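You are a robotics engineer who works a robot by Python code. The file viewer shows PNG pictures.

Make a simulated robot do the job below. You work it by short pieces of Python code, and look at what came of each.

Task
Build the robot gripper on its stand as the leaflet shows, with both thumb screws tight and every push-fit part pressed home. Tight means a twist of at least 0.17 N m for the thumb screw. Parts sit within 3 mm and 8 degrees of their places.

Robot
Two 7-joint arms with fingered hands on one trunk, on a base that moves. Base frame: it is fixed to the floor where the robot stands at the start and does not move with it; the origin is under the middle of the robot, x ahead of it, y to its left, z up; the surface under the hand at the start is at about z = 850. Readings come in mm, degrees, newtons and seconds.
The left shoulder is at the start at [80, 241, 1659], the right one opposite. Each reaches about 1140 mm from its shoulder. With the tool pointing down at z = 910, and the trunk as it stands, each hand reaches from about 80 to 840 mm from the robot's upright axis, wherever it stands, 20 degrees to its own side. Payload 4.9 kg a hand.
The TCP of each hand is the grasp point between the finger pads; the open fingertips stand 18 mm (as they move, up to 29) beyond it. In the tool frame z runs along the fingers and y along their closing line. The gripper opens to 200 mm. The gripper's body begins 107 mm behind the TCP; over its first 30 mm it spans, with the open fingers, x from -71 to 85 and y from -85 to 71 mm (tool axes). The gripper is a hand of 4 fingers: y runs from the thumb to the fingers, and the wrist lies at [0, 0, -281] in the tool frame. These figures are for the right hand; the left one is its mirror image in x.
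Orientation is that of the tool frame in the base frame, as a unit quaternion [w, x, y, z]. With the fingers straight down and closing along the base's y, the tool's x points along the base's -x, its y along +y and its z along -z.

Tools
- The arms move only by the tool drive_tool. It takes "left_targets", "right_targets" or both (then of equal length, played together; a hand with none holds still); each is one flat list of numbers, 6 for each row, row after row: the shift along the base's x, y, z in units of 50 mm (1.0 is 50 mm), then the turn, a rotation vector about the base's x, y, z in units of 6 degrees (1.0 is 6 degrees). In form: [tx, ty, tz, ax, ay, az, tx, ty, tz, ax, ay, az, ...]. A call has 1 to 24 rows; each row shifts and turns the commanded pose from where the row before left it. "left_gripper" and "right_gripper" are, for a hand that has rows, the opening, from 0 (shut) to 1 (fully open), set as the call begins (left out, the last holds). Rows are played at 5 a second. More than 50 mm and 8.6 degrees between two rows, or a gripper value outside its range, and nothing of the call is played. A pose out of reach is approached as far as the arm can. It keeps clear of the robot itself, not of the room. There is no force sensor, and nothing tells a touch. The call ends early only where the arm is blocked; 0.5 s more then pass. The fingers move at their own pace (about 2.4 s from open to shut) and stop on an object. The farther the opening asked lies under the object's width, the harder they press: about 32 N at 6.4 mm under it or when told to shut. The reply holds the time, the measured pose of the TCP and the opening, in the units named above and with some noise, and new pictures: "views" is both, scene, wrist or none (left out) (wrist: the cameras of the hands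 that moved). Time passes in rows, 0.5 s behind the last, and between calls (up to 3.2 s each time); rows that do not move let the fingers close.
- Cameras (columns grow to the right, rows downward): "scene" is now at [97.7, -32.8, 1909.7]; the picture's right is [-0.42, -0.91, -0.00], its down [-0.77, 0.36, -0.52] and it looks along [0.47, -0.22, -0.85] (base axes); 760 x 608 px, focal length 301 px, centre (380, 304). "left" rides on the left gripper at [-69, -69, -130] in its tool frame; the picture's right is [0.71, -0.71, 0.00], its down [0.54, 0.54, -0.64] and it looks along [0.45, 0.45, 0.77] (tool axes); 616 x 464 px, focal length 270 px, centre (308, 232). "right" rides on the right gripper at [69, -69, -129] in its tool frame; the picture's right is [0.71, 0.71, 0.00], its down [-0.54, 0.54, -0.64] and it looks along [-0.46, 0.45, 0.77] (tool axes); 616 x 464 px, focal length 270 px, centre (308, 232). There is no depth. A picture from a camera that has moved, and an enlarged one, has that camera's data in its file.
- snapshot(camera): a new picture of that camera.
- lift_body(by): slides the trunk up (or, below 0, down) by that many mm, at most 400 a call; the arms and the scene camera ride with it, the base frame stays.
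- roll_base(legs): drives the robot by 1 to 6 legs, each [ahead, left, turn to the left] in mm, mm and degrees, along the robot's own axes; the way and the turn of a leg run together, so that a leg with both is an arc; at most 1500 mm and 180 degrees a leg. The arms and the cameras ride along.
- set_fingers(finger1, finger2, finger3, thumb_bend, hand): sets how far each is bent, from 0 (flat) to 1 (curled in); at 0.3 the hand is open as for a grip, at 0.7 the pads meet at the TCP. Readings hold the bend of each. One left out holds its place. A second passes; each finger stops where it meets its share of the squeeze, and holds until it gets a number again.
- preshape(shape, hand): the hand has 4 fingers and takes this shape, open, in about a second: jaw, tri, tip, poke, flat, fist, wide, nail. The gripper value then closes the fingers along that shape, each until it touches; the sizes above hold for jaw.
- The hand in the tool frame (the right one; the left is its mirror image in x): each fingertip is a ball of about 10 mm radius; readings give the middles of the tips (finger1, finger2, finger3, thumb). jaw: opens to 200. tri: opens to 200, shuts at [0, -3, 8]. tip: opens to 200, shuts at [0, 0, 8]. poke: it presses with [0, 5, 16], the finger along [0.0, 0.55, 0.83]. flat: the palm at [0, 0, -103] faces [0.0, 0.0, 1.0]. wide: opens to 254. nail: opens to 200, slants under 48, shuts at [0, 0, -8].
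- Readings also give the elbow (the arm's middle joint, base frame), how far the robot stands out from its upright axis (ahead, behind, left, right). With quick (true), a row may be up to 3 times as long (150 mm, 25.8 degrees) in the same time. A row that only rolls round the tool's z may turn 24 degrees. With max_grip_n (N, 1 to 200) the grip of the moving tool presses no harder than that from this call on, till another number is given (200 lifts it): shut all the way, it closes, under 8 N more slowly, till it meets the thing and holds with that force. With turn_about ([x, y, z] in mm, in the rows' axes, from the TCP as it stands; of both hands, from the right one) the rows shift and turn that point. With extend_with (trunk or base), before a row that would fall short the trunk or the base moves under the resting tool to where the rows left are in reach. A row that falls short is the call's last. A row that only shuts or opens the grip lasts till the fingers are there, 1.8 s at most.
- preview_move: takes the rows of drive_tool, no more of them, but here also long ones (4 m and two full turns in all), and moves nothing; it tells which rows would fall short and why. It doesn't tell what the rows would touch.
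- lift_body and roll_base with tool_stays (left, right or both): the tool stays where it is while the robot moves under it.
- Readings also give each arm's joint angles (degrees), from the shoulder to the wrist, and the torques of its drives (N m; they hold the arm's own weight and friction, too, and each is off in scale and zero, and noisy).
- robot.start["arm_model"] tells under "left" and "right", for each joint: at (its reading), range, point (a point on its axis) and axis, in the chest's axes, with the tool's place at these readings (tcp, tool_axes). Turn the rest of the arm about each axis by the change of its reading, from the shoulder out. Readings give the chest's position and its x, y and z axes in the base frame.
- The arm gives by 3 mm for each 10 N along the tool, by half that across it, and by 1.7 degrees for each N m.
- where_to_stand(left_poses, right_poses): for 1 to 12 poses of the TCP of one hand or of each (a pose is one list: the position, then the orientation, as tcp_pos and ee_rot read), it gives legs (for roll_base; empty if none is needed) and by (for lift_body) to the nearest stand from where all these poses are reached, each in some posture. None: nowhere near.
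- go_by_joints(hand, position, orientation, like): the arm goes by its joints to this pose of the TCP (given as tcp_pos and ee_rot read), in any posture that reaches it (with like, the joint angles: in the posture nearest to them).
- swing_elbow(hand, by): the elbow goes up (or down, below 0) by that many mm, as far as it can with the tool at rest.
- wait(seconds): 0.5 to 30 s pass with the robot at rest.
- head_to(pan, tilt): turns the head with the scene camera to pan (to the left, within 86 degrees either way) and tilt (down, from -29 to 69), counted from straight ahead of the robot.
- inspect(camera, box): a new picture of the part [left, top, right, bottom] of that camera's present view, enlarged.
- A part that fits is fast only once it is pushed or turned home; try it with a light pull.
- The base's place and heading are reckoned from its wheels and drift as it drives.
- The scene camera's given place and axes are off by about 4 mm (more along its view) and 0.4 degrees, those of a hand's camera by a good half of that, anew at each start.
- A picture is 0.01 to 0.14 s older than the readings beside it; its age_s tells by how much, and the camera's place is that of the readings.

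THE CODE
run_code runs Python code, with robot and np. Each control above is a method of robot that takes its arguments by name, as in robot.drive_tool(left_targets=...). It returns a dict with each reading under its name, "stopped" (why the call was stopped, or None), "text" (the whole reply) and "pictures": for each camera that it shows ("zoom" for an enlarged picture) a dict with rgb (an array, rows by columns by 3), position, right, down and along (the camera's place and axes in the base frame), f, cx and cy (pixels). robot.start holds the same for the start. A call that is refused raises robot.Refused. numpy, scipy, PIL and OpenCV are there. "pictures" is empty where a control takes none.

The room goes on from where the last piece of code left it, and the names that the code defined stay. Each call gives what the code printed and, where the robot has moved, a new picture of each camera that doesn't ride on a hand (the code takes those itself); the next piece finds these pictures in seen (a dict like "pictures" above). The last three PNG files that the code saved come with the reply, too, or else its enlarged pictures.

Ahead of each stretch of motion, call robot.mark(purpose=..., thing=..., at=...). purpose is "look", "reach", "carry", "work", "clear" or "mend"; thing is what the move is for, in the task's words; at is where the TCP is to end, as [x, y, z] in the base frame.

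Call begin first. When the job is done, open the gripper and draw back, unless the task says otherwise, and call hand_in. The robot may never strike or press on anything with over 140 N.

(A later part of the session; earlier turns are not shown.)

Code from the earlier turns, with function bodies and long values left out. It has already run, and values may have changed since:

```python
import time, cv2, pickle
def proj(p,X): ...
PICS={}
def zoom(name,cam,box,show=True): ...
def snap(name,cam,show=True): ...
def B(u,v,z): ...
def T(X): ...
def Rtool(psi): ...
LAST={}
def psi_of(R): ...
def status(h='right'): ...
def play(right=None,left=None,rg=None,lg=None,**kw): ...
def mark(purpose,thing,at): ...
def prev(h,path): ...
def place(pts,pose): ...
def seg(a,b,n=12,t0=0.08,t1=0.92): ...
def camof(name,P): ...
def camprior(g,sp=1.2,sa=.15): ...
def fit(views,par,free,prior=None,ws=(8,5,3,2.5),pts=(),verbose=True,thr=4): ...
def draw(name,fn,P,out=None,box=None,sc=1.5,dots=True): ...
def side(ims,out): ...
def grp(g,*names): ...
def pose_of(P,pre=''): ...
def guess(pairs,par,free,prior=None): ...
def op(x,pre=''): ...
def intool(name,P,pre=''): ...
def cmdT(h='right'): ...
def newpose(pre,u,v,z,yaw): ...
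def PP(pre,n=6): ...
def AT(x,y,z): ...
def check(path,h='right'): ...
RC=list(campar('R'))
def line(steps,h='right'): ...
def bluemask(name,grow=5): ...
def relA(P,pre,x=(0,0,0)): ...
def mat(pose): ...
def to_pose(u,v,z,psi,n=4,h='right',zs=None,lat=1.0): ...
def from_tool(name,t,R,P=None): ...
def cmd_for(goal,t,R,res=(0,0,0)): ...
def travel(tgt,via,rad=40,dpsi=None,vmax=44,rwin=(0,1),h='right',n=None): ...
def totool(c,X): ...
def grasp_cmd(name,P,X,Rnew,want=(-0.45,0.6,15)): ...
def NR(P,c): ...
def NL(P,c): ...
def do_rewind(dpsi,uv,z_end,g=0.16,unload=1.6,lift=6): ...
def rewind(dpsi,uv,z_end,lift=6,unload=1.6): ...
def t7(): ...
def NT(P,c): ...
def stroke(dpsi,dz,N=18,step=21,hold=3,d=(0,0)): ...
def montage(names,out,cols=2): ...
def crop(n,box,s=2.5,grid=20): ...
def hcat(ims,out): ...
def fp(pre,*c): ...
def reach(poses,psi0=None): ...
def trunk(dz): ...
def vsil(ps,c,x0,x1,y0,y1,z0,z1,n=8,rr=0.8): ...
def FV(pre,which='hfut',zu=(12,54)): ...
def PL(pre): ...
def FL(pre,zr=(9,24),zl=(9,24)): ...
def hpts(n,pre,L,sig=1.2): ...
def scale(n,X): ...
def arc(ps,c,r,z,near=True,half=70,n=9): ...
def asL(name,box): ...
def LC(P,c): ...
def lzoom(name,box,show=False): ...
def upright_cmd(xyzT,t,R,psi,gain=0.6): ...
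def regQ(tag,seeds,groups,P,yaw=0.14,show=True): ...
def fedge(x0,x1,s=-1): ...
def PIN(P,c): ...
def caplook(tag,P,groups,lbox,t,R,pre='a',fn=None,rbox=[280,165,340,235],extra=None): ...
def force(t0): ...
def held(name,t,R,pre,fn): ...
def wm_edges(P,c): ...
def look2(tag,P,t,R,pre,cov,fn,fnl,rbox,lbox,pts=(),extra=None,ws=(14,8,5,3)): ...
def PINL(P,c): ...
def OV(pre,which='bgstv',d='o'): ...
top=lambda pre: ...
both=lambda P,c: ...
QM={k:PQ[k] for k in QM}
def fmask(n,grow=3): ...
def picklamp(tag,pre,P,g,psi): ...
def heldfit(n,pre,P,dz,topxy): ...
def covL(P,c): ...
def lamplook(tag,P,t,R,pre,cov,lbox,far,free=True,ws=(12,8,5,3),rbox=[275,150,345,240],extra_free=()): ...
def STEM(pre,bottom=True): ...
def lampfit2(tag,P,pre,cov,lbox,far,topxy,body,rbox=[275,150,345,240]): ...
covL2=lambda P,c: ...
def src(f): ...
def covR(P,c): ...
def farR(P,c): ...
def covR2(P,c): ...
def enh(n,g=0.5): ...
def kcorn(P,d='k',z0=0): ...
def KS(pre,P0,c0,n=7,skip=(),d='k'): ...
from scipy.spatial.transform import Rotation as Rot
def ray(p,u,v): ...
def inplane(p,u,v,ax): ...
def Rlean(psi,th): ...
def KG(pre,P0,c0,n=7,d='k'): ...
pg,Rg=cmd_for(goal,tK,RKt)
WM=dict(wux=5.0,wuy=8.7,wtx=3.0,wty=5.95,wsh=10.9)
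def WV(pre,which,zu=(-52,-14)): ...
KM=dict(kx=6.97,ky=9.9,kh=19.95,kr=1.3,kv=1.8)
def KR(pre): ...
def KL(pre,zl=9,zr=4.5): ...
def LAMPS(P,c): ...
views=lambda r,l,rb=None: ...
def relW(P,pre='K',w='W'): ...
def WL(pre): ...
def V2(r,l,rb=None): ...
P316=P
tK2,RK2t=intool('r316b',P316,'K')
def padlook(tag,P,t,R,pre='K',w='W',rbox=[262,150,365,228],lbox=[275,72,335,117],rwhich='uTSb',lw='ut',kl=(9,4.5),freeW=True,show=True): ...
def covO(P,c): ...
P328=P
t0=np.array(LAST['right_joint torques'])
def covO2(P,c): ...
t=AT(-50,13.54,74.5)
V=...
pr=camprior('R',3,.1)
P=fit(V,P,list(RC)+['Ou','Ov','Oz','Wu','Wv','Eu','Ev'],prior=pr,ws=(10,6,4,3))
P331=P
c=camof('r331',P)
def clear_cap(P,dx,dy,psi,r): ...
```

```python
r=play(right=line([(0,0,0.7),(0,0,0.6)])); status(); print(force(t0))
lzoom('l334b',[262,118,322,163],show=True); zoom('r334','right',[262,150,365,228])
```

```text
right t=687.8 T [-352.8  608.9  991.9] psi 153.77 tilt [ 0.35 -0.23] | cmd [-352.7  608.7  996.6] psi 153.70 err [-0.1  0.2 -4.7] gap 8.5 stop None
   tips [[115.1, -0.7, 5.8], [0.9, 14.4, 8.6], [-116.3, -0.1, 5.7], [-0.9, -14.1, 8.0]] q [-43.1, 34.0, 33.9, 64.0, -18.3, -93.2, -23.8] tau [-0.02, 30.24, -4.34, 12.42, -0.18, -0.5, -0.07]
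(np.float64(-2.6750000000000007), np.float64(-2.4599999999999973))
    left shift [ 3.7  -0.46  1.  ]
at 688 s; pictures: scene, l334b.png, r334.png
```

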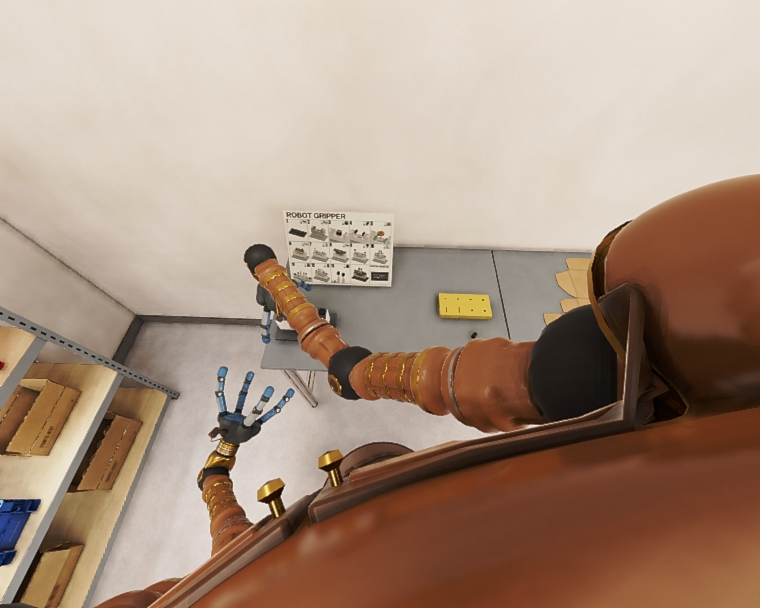

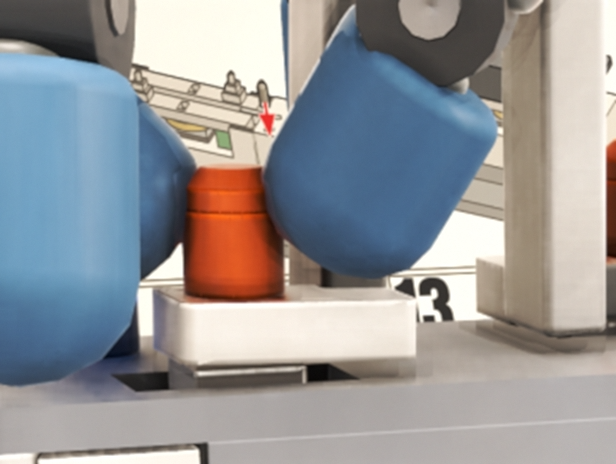

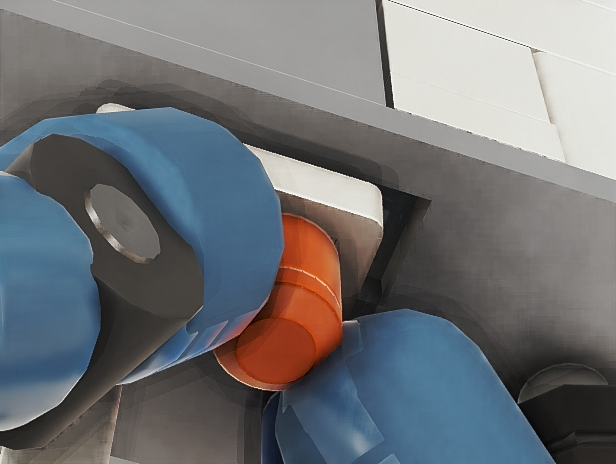

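```python
pl=np.array(LAST['left_tcp_pos']); qq=LAST['left_ee_rot']; Rl=Rot.from_quat([qq[1],qq[2],qq[3],qq[0]]).as_matrix()
print('left tips',T(pl+np.array(LAST['left_fingertips'])@Rl.T).round(0))
mark('clear','cap',(-350,590,1020))
r=play(right=line([(0,0,-1.6),(0,0,-1.4)]))
r=play(right=line([(0,0,-0.1),(0,0,0.1),(0,0,0.2),(0,0,4),(0,-0.3,7),(0,-2,6),(0,-7,4)]),rg=0.098); status()
lzoom('l335',[255,80,375,170],show=True)
tg=(B(321.5,603.5,876.3+26),Rtool(49.6))
path=travel(tg,[(-335,575,1026),(-200,574,1022),(300,602,965)],rad=60,vmax=46,rwin=(0.26,0.9))
check(path); print([tuple(int(x) for x in T(p).round(0))+(round(psi_of(R)),) for p,R in path]); print(prev('right',path))
```

```text
left tips [[-486.  383. 1036.]
 [-473.  421.  886.]
 [-326.  367.  887.]
 [-340.  329. 1037.]]
right t=690.9 T [-353.   598.9 1012.2] psi 153.77 tilt [ 0.34 -0.11] | cmd [-352.7  599.4 1014.8] psi 153.70 err [-0.3 -0.5 -2.6] gap 20.3 stop None
   tips [[145.6, -0.2, -12.2], [-0.3, 20.1, 7.2], [-146.0, 0.1, -12.9], [-0.3, -20.2, 8.0]] q [-44.4, 33.1, 33.6, 68.3, -17.8, -96.5, -23.4] tau [0.8, 28.14, -3.86, 11.02, -0.27, -0.27, -0.07]
    left shift [1.81 0.55 1.  ]
rows 22 q end [-24.  -3.  67.  95.   3. -94.  25.] min margin [ 59.  57.  80.  37. 147.   7. 144.] max step 6.4 leaf 167.3
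[(-347, 593, 1017, 154), (-334, 585, 1021, 154), (-312, 578, 1024, 154), (-282, 575, 1024, 154), (-244, 574, 1023, 154), (-204, 575, 1021, 153), (-163, 576, 1017, 149), (-123, 578, 1013, 141), (-83, 581, 1009, 133), (-43, 583, 1004, 125), (-3, 585, 1000, 116), (37, 587, 995, 108), (77, 590, 990, 100), (118, 592, 986, 91), (158, 594, 981, 83), (198, 596, 977, 75), (238, 599, 972, 66), (274, 601, 962, 58), (298, 602, 943, 52), (312, 603, 925, 50), (319, 603, 910, 50), (322, 604, 902, 50)]
every row is in reach
at 691 s; pictures: scene, l335.png
```

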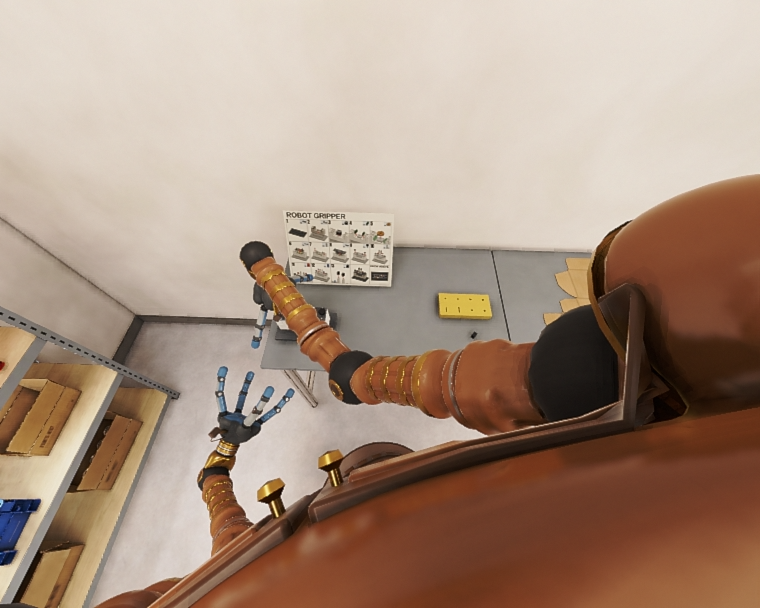

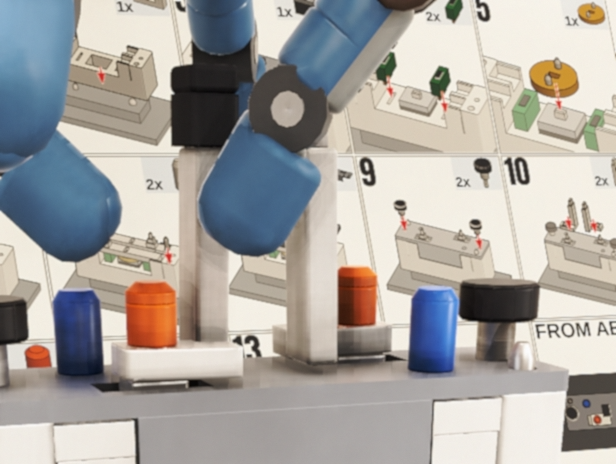

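```python
p=zoom('s335','scene',[425,280,505,344])
def onz(p,u,v,z): 
    d=ray(p,u,v); o=np.array(p['position']); return T(o+d*(z-o[2])/d[2]).round(1)
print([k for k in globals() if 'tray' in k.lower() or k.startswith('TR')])
hsv=cv2.cvtColor(p['rgb'],cv2.COLOR_RGB2HSV); m=(hsv[...,0]>18)&(hsv[...,0]<35)&(hsv[...,1]>110); ys,xs=np.nonzero(m)
for f in (xs-ys*1.0,-xs+ys*1.0,xs+ys,-xs-ys): i=f.argmax(); print(xs[i],ys[i],onz(p,xs[i],ys[i],846.7),onz(p,xs[i],ys[i],865))
```

```text
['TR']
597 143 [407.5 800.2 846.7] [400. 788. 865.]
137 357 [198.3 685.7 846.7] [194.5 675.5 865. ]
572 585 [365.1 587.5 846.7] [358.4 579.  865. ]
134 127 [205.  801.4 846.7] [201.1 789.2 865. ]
at 691 s; pictures: s335.png
```

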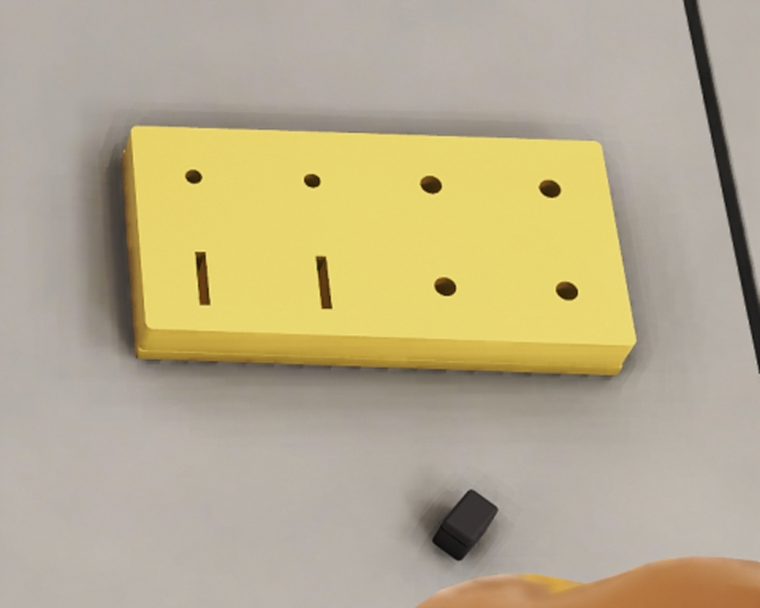

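```python
tg=(B(321.5,603.5,876.3+24),Rtool(62.5))
mark('reach','pad',(321.5,603.5,876.3))
path=travel(tg,[(-338,570,1026),(-200,570,1022),(300,602,965)],rad=60,vmax=46,rwin=(0.26,0.9))
check(path); print([tuple(int(x) for x in T(p).round(0))+(round(psi_of(R)),) for p,R in path][:8])
r=play(right=path,rg=0.16,max_grip_n=10); status()
snap('r336f','right'); zoom('r336','right',[262,145,365,223]); lzoom('l336',[240,70,385,180],show=True)
```

```text
rows 20 q end [-25.  -4.  68.  95.   3. -94.  12.] min margin [ 58.  57.  79.  37. 147.   7. 145.] max step 5.9 leaf 169.0
[(-347, 592, 1018, 154), (-333, 581, 1022, 154), (-306, 573, 1024, 154), (-270, 570, 1024, 154), (-226, 570, 1022, 154), (-181, 572, 1019, 152), (-137, 574, 1015, 145), (-92, 577, 1010, 137)]
right t=695.4 T [319.6 605.2 897.5] psi 62.38 tilt [ 0.08 -0.08] | cmd [321.5 603.5 900.3] psi 62.50 err [-1.9  1.7 -2.8] gap 31.8 stop None
   tips [[145.6, -0.2, -12.2], [0.1, 25.9, 7.3], [-146.0, 0.1, -12.9], [-0.5, -25.1, 7.9]] q [-24.1, -3.7, 66.3, 94.8, 3.5, -93.3, 12.7] tau [-0.55, 3.24, 1.52, 11.7, -0.03, -0.14, 0.0]
    left shift [-2.1   1.33  1.  ]
at 695 s; pictures: scene, r336f.png, r336.png, l336.png
```

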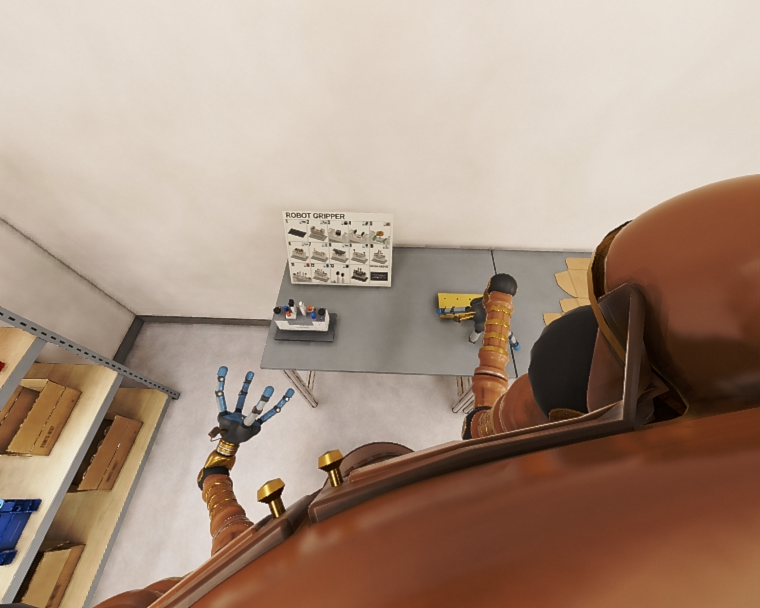

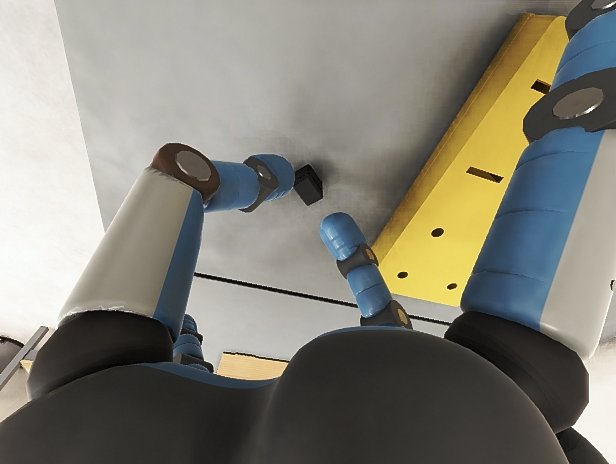

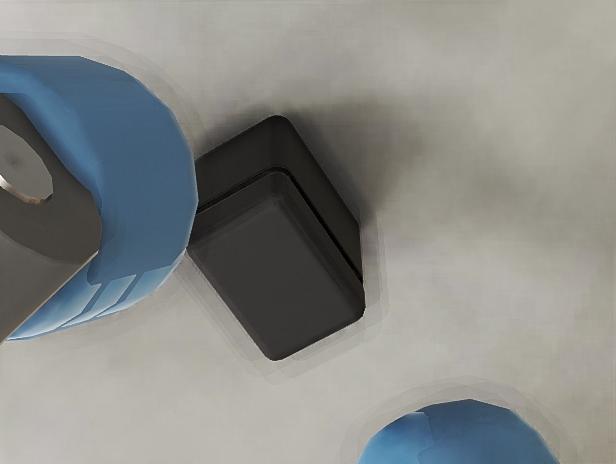

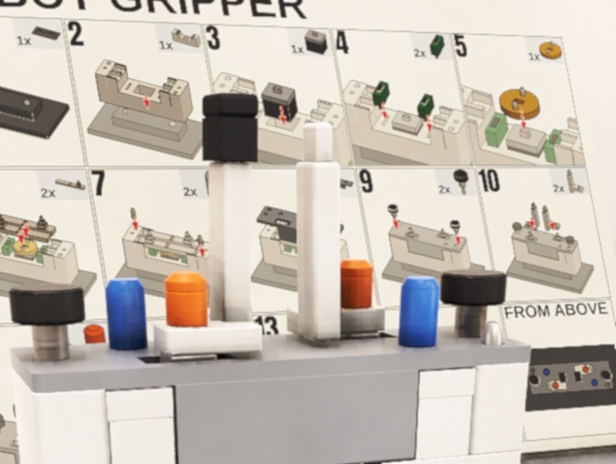

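```python
grp('R','r336','r336f'); bluemask('r336',4)
P=dict(P331); P.update(KM); P.update(newpose('M',322,605,846.7,-40.5)); P.update({k:0 for k in RC}); P['R_z']=-0.3
P=guess([('r336',276,282,op((0,0,19.9),'M'))],P,['Mu','Mv'])
fm=KS('M',P,PICS['r336'])
P=fit([('r336',fm)],P,['Mu','Mv','Myaw','R_z'],prior={'R_z':(-0.3,.6)},ws=(12,8,5,3)); P336=P
side([draw('r336',fm,P,sc=1)],'t1')
t,R=intool('r336',P,'M'); print('pad in tool',t.round(2),(t+R@[0,0,15]).round(2))
X=op((0,0,14.5),'M')(P); g=grasp_cmd('r336',P,X,Rtool(62.5),want=(-0.3,0.0,12.8)); print(g,cmdT())
c=camof('r336f',P); print('tray front',onz(c,400,205,846.7),onz(c,520,18,846.7), 'pad',T(X))
```

```text
guess {'Mu': 320.6, 'Mv': 605.62} rms 0.00
Mu=320.03(0.19), Mv=605.48(0.07), Myaw=-41.17(0.36), R_z=-1.12(0.36)
    ['r336 35/42 med 0.68']
pad in tool [-1.53  0.68 51.26] [-1.51  0.67 36.26]
[322.89659672 603.54870103 876.3816366 ] [321.5 603.5 900.3]
tray front [321.1 682.4 846.7] [198.7 682.6 846.7] pad [320.03312006 605.47540666 861.2       ]
at 695 s; pictures: t1.png
```

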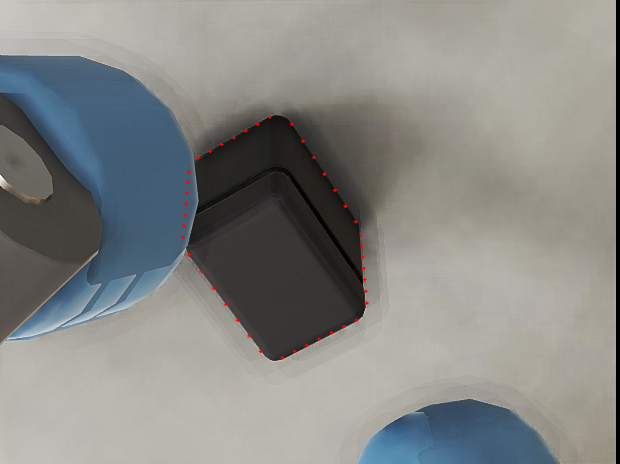

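```python
g=grasp_cmd('r336',P336,X,Rtool(62.5),want=(0.1,-0.4,12.8)); print(g)
t0=np.array(LAST['right_joint torques'])
r=play(right=to_pose(g[0]-0.3,g[1],875.5,62.5,n=5,lat=0.6)); status(); print(force(t0))
zoom('r337','right',[262,150,365,228],show=False); grp('R','r337'); bluemask('r337',4)
P=dict(P336); t,R=intool('r336',P336,'M')
P=guess([('r337',*proj(PICS['r337'],op((0,0,19.9),'M')(P)),op((0,0,19.9),'M'))],P,['R_x','R_y'])
fm=KS('M',P,PICS['r337']); pr=camprior('R',3,.1); pr['R_z']=(-1.1,.7)
P=fit([('r337',fm)],P,list(RC),prior=pr,ws=(20,12,8,5,3)); P337=P
side([draw('r337',fm,P,sc=1)],'t1'); t,R=intool('r337',P,'M'); print('pad in tool',t.round(2),(t+R@[0,0,15]).round(2))
```

```text
[323.43629998 603.71749702 876.38079207]
right t=697.4 T [320.4 605.7 872.6] psi 62.38 tilt [ 0.08 -0.08] | cmd [323.1 603.7 875.5] psi 62.50 err [-2.8  1.9 -2.9] gap 31.8 stop None
   tips [[145.6, -0.2, -12.2], [0.1, 25.9, 7.3], [-146.0, 0.1, -12.9], [-0.5, -25.1, 7.9]] q [-23.6, -2.9, 66.5, 91.1, 2.7, -89.8, 11.7] tau [-0.22, 3.46, 1.48, 11.87, -0.12, -0.18, 0.01]
(np.float64(-0.4249999999999998), np.float64(-0.21999999999999975))
guess {'R_x': -0.14, 'R_y': -0.78} rms 0.00
R_x=-0.97(0.30), R_y=0.61(0.35), R_z=-1.58(0.28), R_a=-0.01(0.10), R_b=-0.02(0.09), R_c=-0.01(0.10)
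    ['r337 40/42 med 0.50']
pad in tool [-0.56 -0.62 26.21] [-0.54 -0.61 11.21]
at 697 s; pictures: scene, t1.png
```

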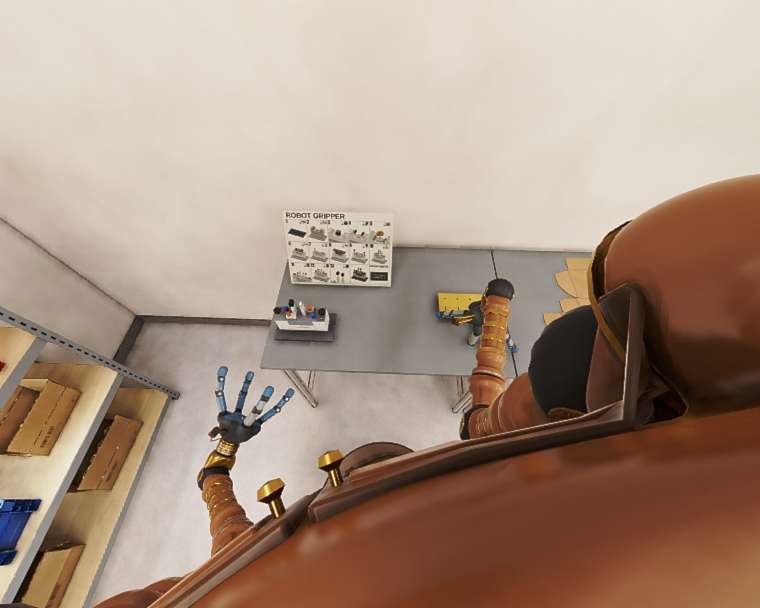

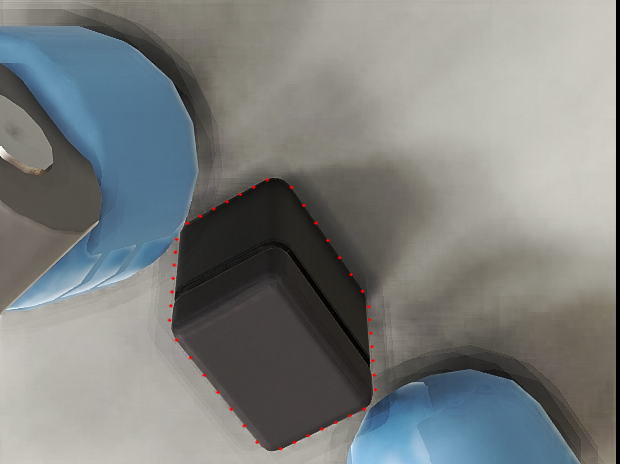

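```python
r=play(right=line([(0.4,-0.2,0),(0.15,-0.1,0),(0.05,0,0.05),(0,0,0.1)]),rg=0.0,max_grip_n=10); status(); print(force(t0))
if 14<LAST['right_finger_gap']<26:
    mark('carry','pad',(-299,622,1060))
    r=play(right=line([(0,0,4),(0,-0.5,8),(-1,-1,12),(-2,0,8)])); status()
    zoom('r338','right',[262,150,365,228],show=False); grp('R','r338'); bluemask('r338',4)
    P=dict(P337); t,R=intool('r337',P337,'M'); t=t+np.array([-0.65,0.65,1.5]); P.update(zip(PP('M'),from_tool('r338',t,R,P))); P['Myaw']+=7
    side([draw('r338',KR('M'),P,sc=1)],'t0')
    P.update({k:P316[k] for k in ('kv',)})
    P=fit([('r338',KR('M'))],P,PP('M'),prior={'Mz':(P['Mz'],.3),'Mrx':(0,1.),'Mry':(0,1.5)},ws=(16,10,5,3)); P338=P
    tM,RMt=intool('r338',P,'M'); print('pad in tool',tM.round(2),(tM+RMt@[0,0,15]).round(2)); print(RMt.round(3))
    side([draw('r338',KR('M'),P,sc=1)],'t1')
```

```text
right t=699.5 T [321.4 604.1 873.8] psi 62.38 tilt [ 0.08 -0.08] | cmd [323.7 603.4 875.6] psi 62.50 err [-2.4  0.7 -1.9] gap 17.3 stop None
   tips [[117.8, 0.8, 4.4], [0.4, 16.6, 7.5], [-118.6, -0.2, 5.1], [-0.7, -18.4, 7.9]] q [-23.6, -3.1, 66.4, 91.2, 2.9, -89.9, 11.9] tau [0.08, 3.64, 1.73, 11.64, -0.16, -0.2, -0.03]
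(np.float64(0.1499999999999968), np.float64(-0.3999999999999999))
right t=700.7 T [318.9 602.4 904.5] psi 62.38 tilt [0.08 0.08] | cmd [320.7 601.9 907.6] psi 62.50 err [-1.9  0.5 -3.1] gap 17.3 stop None
   tips [[115.8, -0.7, 6.3], [0.4, 16.6, 7.5], [-114.9, 0.4, 6.2], [-0.7, -18.4, 7.9]] q [-23.4, -4.4, 65.0, 96.2, 4.1, -94.2, 13.4] tau [0.52, 2.88, 1.77, 12.04, -0.08, -0.26, 0.01]
Mu=317.33(0.19), Mv=602.66(0.12), Mz=876.11(0.29), Myaw=-32.91(0.55), Mrx=0.20(0.87), Mry=0.45(0.30)
    ['r338 26/28 med 0.02']
pad in tool [-0.79  0.15 27.77] [-0.9   0.12 12.77]
[[-0.996 -0.092 -0.007]
 [-0.093  0.996 -0.002]
 [ 0.007 -0.001 -1.   ]]
at 701 s; pictures: scene, t0.png, t1.png
```

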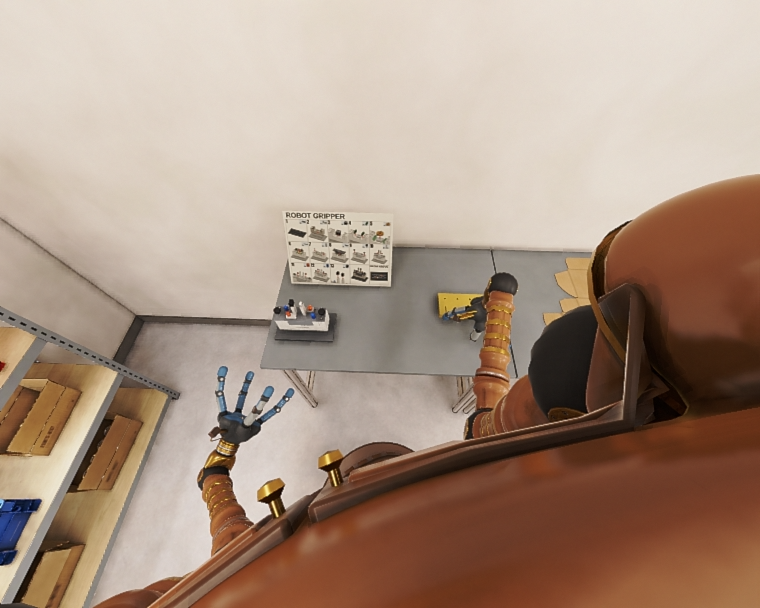

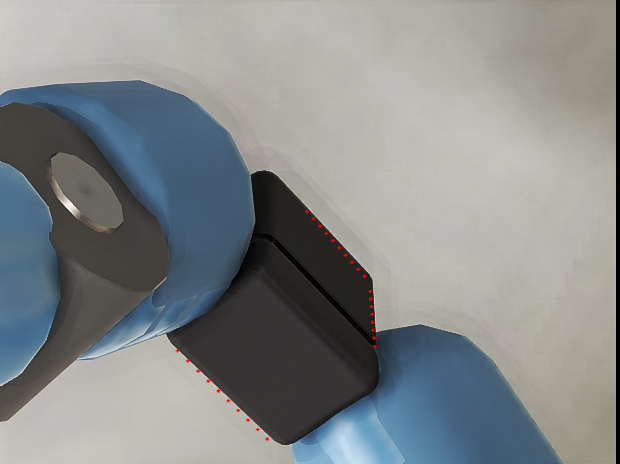

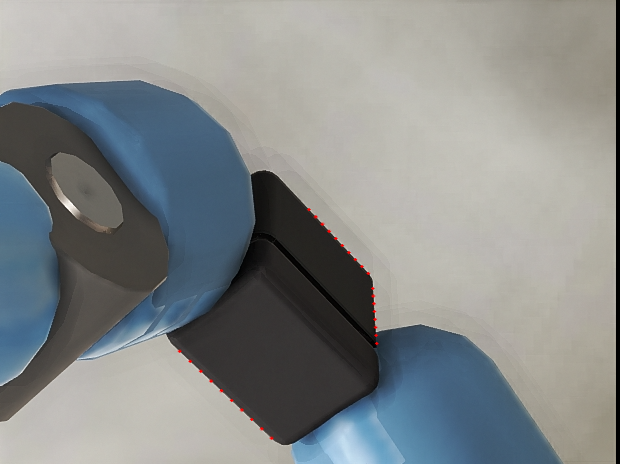

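```python
lzoom('l338',[285,80,345,125]); 
P=dict(P331); P.update({k:P316[k] for k in list(WM)+['kv']}); t=AT(15.5,0.3,146.6); P.update(newpose('Z',t[0],t[1],t[2],-0.4))
print(proj(PICS['l338'],op((0,0,0),'Z')(P)))
P=fit([('l338',WV('Z','ut',(-22,-14.5))),('l336',WV('Z','u',(-52,-14.5)))],P,['Zu','Zry'],ws=(12,6,4,3)); P338z=P
side([draw('l338',WV('Z','utp',(-22,-14.5)),P,sc=1)],'t1'); print(relA(P,'Z'))
# offset between the commanded pose and the camera frame, from pad 1
R1=Rot.from_euler('z',-0.9,degrees=True).as_matrix()@Rg; off=T(B(-333.4,621.1,1053.6)+R1@tK2)-np.array([-331.7,624.8,1023.2]); print(off)
g=np.array([P['Zu'],P['Zv'],P['Zz']+10])+off+[0.3,0.3,0]
goal=mat(pose_of(newpose('G',g[0],g[1],g[2],-0.6),'G')); pg2,Rg2=cmd_for(goal,tM,RMt); print(T(pg2),psi_of(Rg2))
path=travel((pg2,Rg2),[(280,600,965),(-60,612,1020),(-200,621,T(pg2)[2]+1)],rad=70,vmax=46,rwin=(0.55,0.95))
check(path); print([tuple(int(x) for x in T(p).round(0))+(round(psi_of(R)),) for p,R in path]); print(prev('right',path))
```

```text
left shift [-1.62  1.53  1.  ]
[305.88502501 200.76218395]
Zu=-301.33(0.05), Zry=-1.27(0.18)
    ['l338 26/32 med 0.24', 'l336 17/20 med 0.26']
[ 15.66   0.3  146.6 ]
[-0.03223241 -2.49275524  0.90587004]
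[-302.04544137  623.43304135 1064.16704955] 94.7020456090941
rows 18 q end [ -39.   30.   28.   78.  -15. -105.   33.] min margin [ 67.  59.  83.  38. 149.   5. 123.] max step 5.2 leaf 194.1
[(314, 602, 916, 63), (300, 601, 931, 63), (276, 601, 949, 63), (239, 602, 966, 63), (196, 603, 978, 63), (152, 605, 986, 63), (107, 606, 993, 63), (63, 608, 1000, 63), (18, 609, 1007, 63), (-26, 611, 1015, 63), (-70, 613, 1025, 66), (-113, 615, 1037, 71), (-156, 618, 1050, 76), (-201, 620, 1058, 81), (-241, 622, 1063, 86), (-271, 623, 1064, 91), (-292, 623, 1064, 95), (-302, 623, 1064, 95)]
every row is in reach
at 701 s; pictures: scene, t1.png
```

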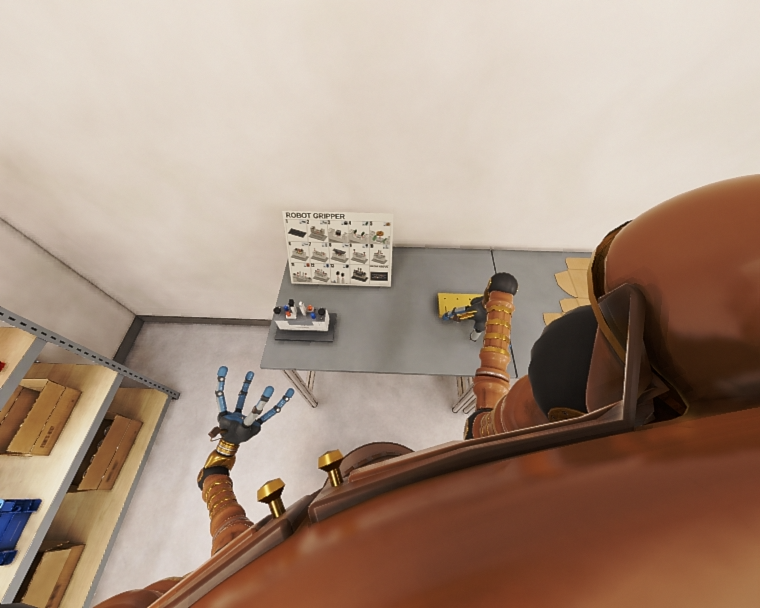

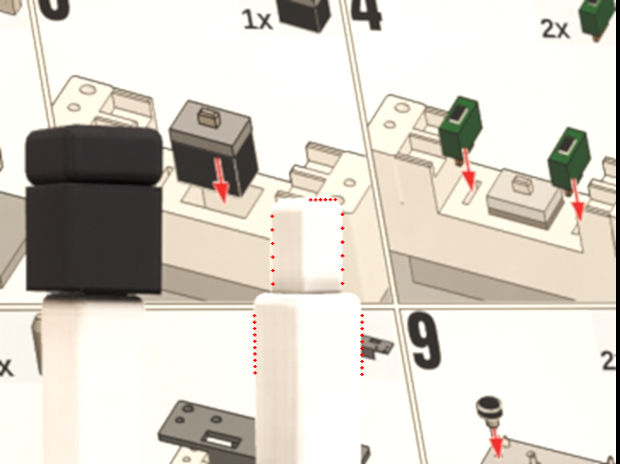

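```python
path=travel((pg2,Rg2),[(280,600,965),(-50,612,1022),(-185,621,T(pg2)[2]+1.5)],rad=70,vmax=46,rwin=(0.64,0.99),n=19)
check(path); print([tuple(int(x) for x in T(p).round(0))+(round(psi_of(R)),) for p,R in path][9:])
mark('carry','pad',tuple(T(pg2)))
r=play(right=path); status()
snap('r339f','right'); zoom('r339','right',[262,150,365,228]); lzoom('l339',[290,72,350,117],show=True)
```

```text
rows 19 q end [ -39.   30.   28.   78.  -14. -105.   33.] min margin [ 67.  59.  83.  38. 150.   4. 120.] max step 5.0 leaf 195.2
[(-2, 610, 1014, 63), (-44, 612, 1023, 63), (-85, 614, 1034, 63), (-126, 617, 1046, 65), (-168, 619, 1056, 70), (-210, 621, 1062, 76), (-246, 622, 1064, 81), (-274, 623, 1064, 87), (-292, 623, 1064, 92), (-302, 623, 1064, 95)]
right t=705.1 T [-304.9  622.6 1062.3] psi 94.51 tilt [ 0.2  -0.11] | cmd [-302.   623.4 1064.2] psi 94.70 err [-2.9 -0.8 -1.9] gap 16.7 stop None
   tips [[115.8, -0.7, 6.3], [-0.4, 16.9, 8.5], [-113.8, 0.0, 6.0], [0.7, -16.5, 6.6]] q [-39.2, 30.0, 28.4, 78.9, -14.3, -105.4, 32.7] tau [0.26, 27.04, -3.4, 10.9, -0.2, -0.12, -0.06]
    left shift [ 1.86 -0.21  1.  ]
at 705 s; pictures: scene, r339f.png, r339.png, l339.png
```

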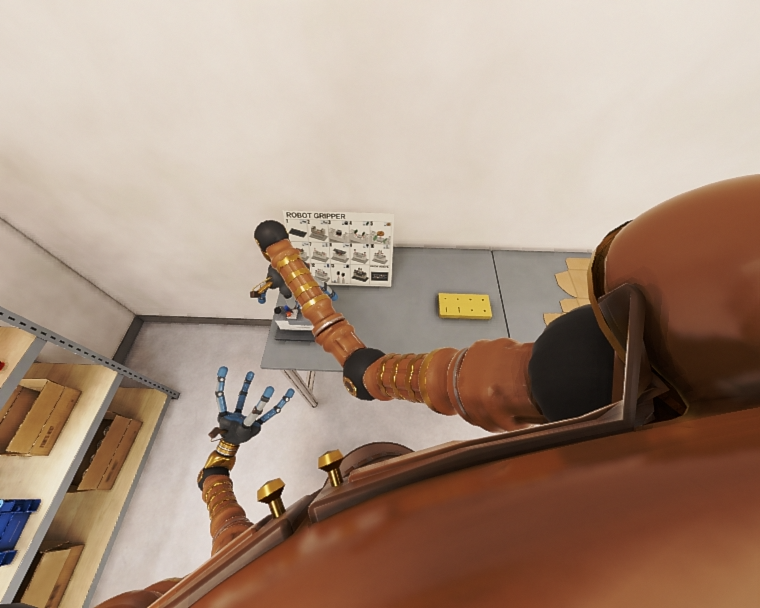

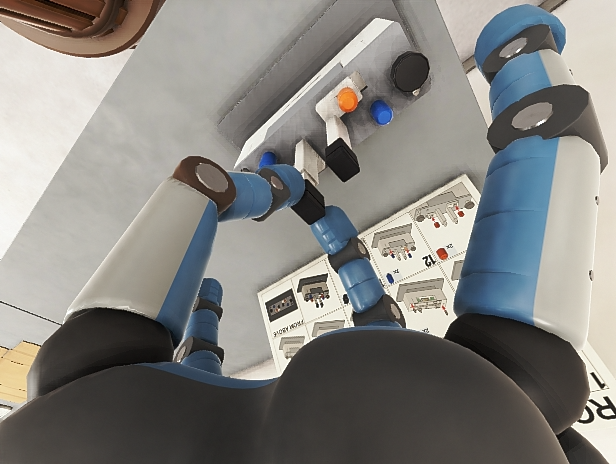

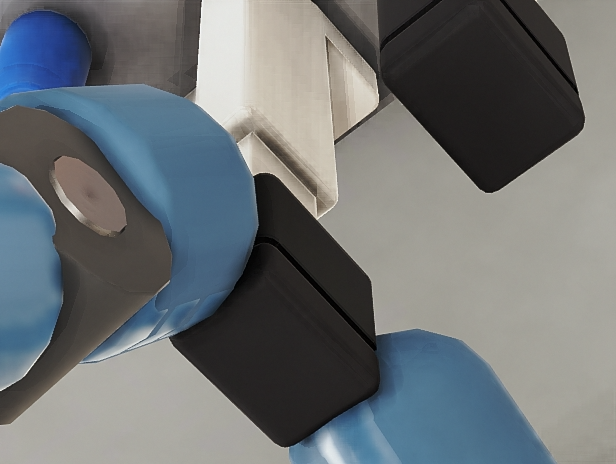

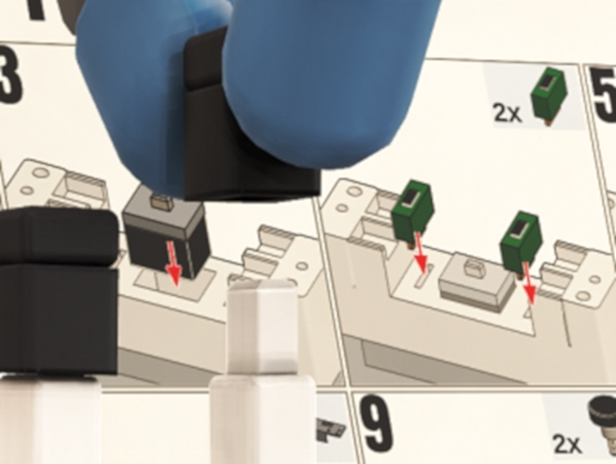

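```python
grp('R','r339','r339f'); bluemask('r339',4); fmask('l339',2)
P=dict(P338z); P.update({k:0 for k in RC}); P['R_z']=0.3
P=guess([('l339',270,279.5,op((0,-4.9,0),'Z'))],P,['Zz'])
P=guess([('r339',254,131,lambda P:place((-P['wtx'],-P['wty'],-P['wsh']),pose_of(P,'Z')))],P,['R_x','R_y'])
P.update(zip(PP('M'),from_tool('r339',tM,RMt,P)))
def KR2(pre):
    def f(P,c):
        ps=pose_of(P,pre); x,y=P['kx'],P['ky']
        return KR(pre)(P,c)+[place(seg((-x,-y+2.5,0),(-x,-3.5,0),4,0,1),ps)]
    return f
def ZR(P,c):
    ps=pose_of(P,'Z'); x,y,s=P['wtx'],P['wty'],P['wsh']
    return WV('Z','uTSb',(-38,-15))(P,c)+[place(seg((-x,-y,-s),(-x,-2.5,-s),4,.15,.9),ps),place(seg((-x,-y,-s),(-x+2,-y,-s),3,.2,.9),ps)]
V=[('r339',lambda P,c:KR2('M')(P,c)+ZR(P,c)),('l339',lambda P,c:KL('M',12,3.2)(P,c)+WV('Z','ut',(-22,-14.5))(P,c))]
side([draw(n,f,P,sc=1) for n,f in V],'t0')
pr=camprior('R',3,.1); pr['R_c']=(0.05,.12); pr.update({'Zrx':(0,.9),'Zry':(-1.2,.4),'Zyaw':(-0.4,1.2),'Zv':(P['Zv'],.8),'Zz':(P['Zz'],.12),'Mrx':(0,1.2),'Mry':(0,1.5),'R_z':(0.3,.8)})
P=fit(V,P,list(RC)+PP('M')+PP('Z'),prior=pr,ws=(14,9,5,3)); P339=P
side([draw(n,f,P,sc=1) for n,f in V],'t1')
print('pad on tip',relW(P,'M','Z'),'tip in A',relA(P,'Z')); tM2,RM2t=intool('r339',P,'M'); print(tM2.round(2),RM2t.round(3))
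```

```text
guess {'Zz': 1025.47} rms 3.19
guess {'R_x': 0.87, 'R_y': -2.56} rms 0.00
R_x=0.99(0.60), R_y=-2.88(0.71), R_z=-0.11(0.48), R_a=0.01(0.09), R_b=-0.00(0.09), R_c=0.02(0.12), Mu=-303.05(0.30), Mv=625.59(0.75), Mz=1035.48(0.14), Myaw=-1.35(0.38), Mrx=-0.19(0.80), Mry=-0.18(0.34), Zu=-301.23(0.30), Zv=625.83(0.73), Zz=1025.47(0.12), Zyaw=-0.68(0.26), Zrx=0.17(0.42), Zry=-1.26(0.26)
    ['r339 66/76 med 0.12', 'l339 45/52 med 0.19']
pad on tip (array([-1.6 , -0.23, 10.04]), array([-0.37,  1.08, -0.67])) tip in A [ 15.77   0.33 146.57]
[-0.97  0.23 27.68] [[-0.995 -0.102 -0.001]
 [-0.102  0.995  0.   ]
 [ 0.001  0.    -1.   ]]
at 705 s; pictures: t0.png, t1.png
```

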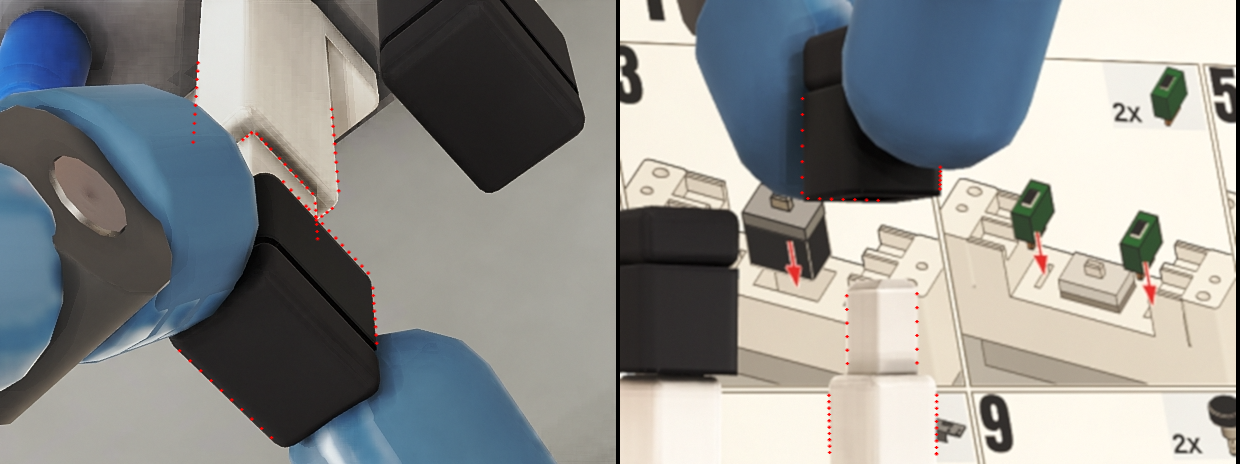

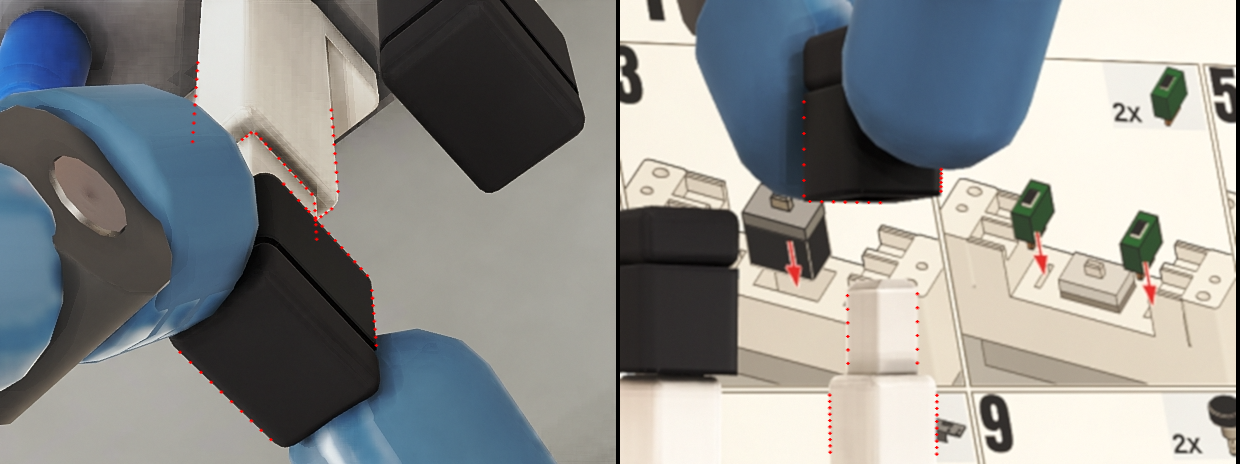

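```python
r=play(right=line([(0.6,0.1,-2.0,0.3),(0.5,0.0,-2.6,0.3),(0.1,0,-2.2),(0,0,-1.2)])); status()
t0=np.array(LAST['right_joint torques'])
def padlook2(tag,P,rw='u',lw='ut',t=None,R=None):
    t=tM2 if t is None else t; R=RM2t if R is None else R
    zoom('r'+tag,'right',[262,150,365,228],show=False); grp('R','r'+tag); bluemask('r'+tag,4); lzoom('l'+tag,[290,72,350,117]); fmask('l'+tag,2)
    P=dict(P); pr=camprior('R',3,.1); pr['R_c']=(0.05,.12)
    fr=WV('Z',rw,(-38,-15)); fl=WV('Z',lw,(-22,-14.5)); kl=KL('M',12,3.2)
    P=fit([('r'+tag,fr),('l'+tag,held('r'+tag,t,R,'M',kl))],P,list(RC),prior=pr,ws=(14,8,5,3),verbose=False)
    P.update(zip(PP('M'),from_tool('r'+tag,t,R,P))); print('pred',relW(P,'M','Z'))
    V=[('r'+tag,lambda P,c:KR2('M')(P,c)+fr(P,c)),('l'+tag,lambda P,c:kl(P,c)+fl(P,c))]
    side([draw(n,f,P,sc=1) for n,f in V],'a'+tag); return P
P340=padlook2('340',P339)
```

```text
right t=706.9 T [-302.7  623.9 1054.1] psi 95.14 tilt [ 0.4  -0.22] | cmd [-300.8  623.5 1056.2] psi 95.30 err [-1.9  0.3 -2.1] gap 16.7 stop None
   tips [[115.8, -0.7, 6.3], [-0.4, 16.9, 8.5], [-113.8, 0.0, 6.0], [0.7, -16.5, 6.6]] q [-38.9, 29.8, 28.3, 78.1, -14.3, -104.6, 32.2] tau [0.31, 27.04, -2.93, 11.15, -0.12, -0.18, -0.07]
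    left shift [ 2.33 -0.13  1.  ]
pred (array([-0.17,  0.18,  1.77]), array([-0.43,  0.88, -0.17]))
at 707 s; pictures: scene, a340.png
```

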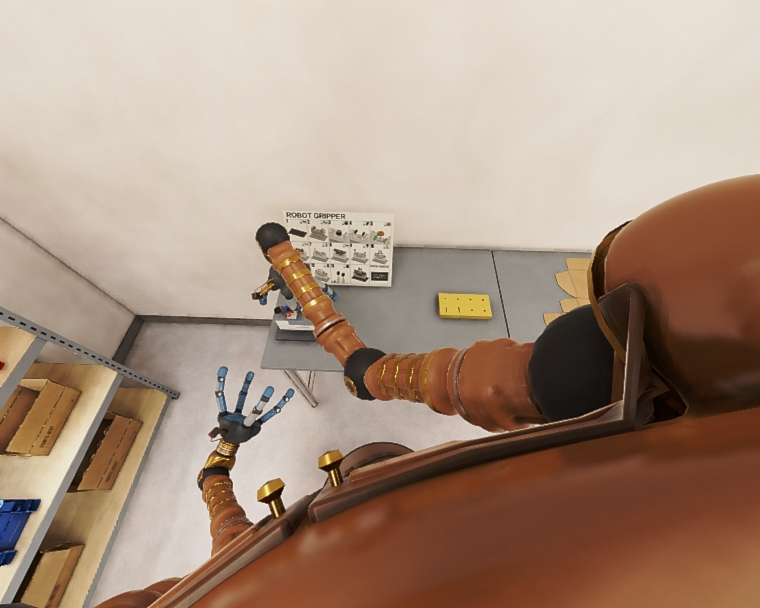

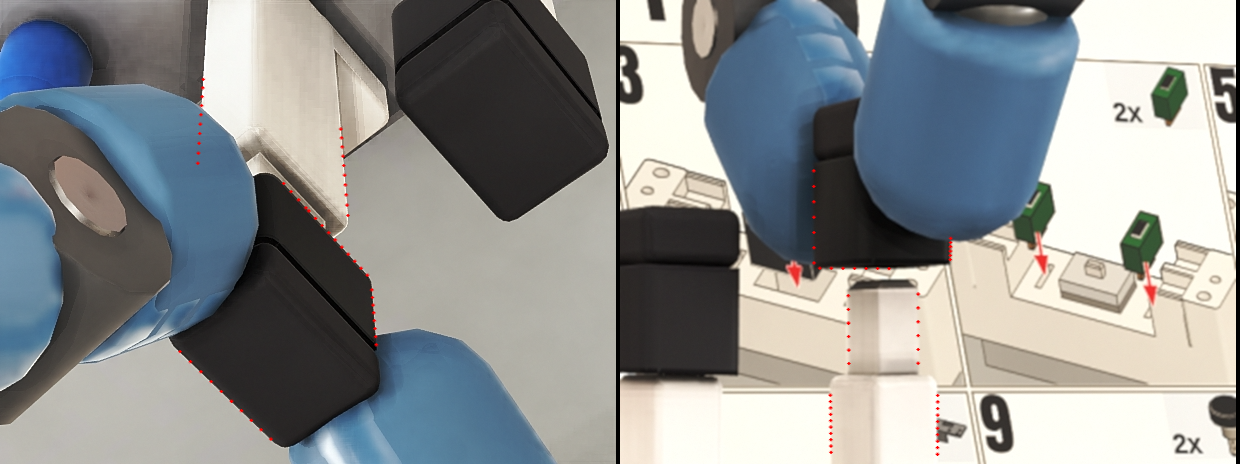

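```python
mark('work','pad',(-300.2,623.3,1038))
r=play(right=line([(0.1,-0.1,-1.2),(0,0,-1.5),(0,0,-1.5)])); status(); print(force(t0))
lzoom('l341a',[290,80,350,125],show=True)
if force(t0)[0]<2:
    r=play(right=line([(0.05,0,-1.8),(0.05,0,-2.2),(0.05,0,-2.0),(0.05,0,-1.5)]),rg=0.0,max_grip_n=20); status(); print(force(t0))
    lzoom('l341b',[290,85,390,160],show=True); zoom('r341','right',[262,150,365,228])
```

```text
right t=707.7 T [-301.3  624.5 1049.1] psi 95.14 tilt [ 0.5  -0.28] | cmd [-300.7  623.4 1052. ] psi 95.30 err [-0.6  1.  -2.9] gap 16.7 stop None
   tips [[115.8, -0.7, 6.3], [-0.4, 16.9, 8.5], [-113.8, 0.0, 6.0], [0.7, -16.5, 6.6]] q [-38.8, 29.7, 28.3, 77.5, -14.2, -104.0, 32.2] tau [0.12, 26.2, -2.76, 11.74, -0.05, -0.12, -0.07]
(np.float64(-1.4749999999999996), np.float64(0.8399999999999999))
    left shift [ 2.61 -0.33  1.  ]
right t=708.8 T [-303.2  625.  1042. ] psi 94.98 tilt [ 0.5  -0.28] | cmd [-300.5  623.4 1044.5] psi 95.30 err [-2.6  1.5 -2.5] gap 16.4 stop None
   tips [[115.8, -0.7, 6.3], [0.5, 16.5, 7.6], [-116.8, 0.2, 6.8], [0.7, -16.5, 6.6]] q [-38.7, 29.5, 28.3, 76.7, -14.1, -103.1, 32.4] tau [0.16, 26.2, -2.96, 11.49, -0.07, -0.08, -0.01]
(np.float64(-0.8499999999999996), np.float64(0.8399999999999999))
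    left shift [ 2.56 -0.32  1.  ]
at 709 s; pictures: scene, l341a.png, l341b.png, r341.png
```

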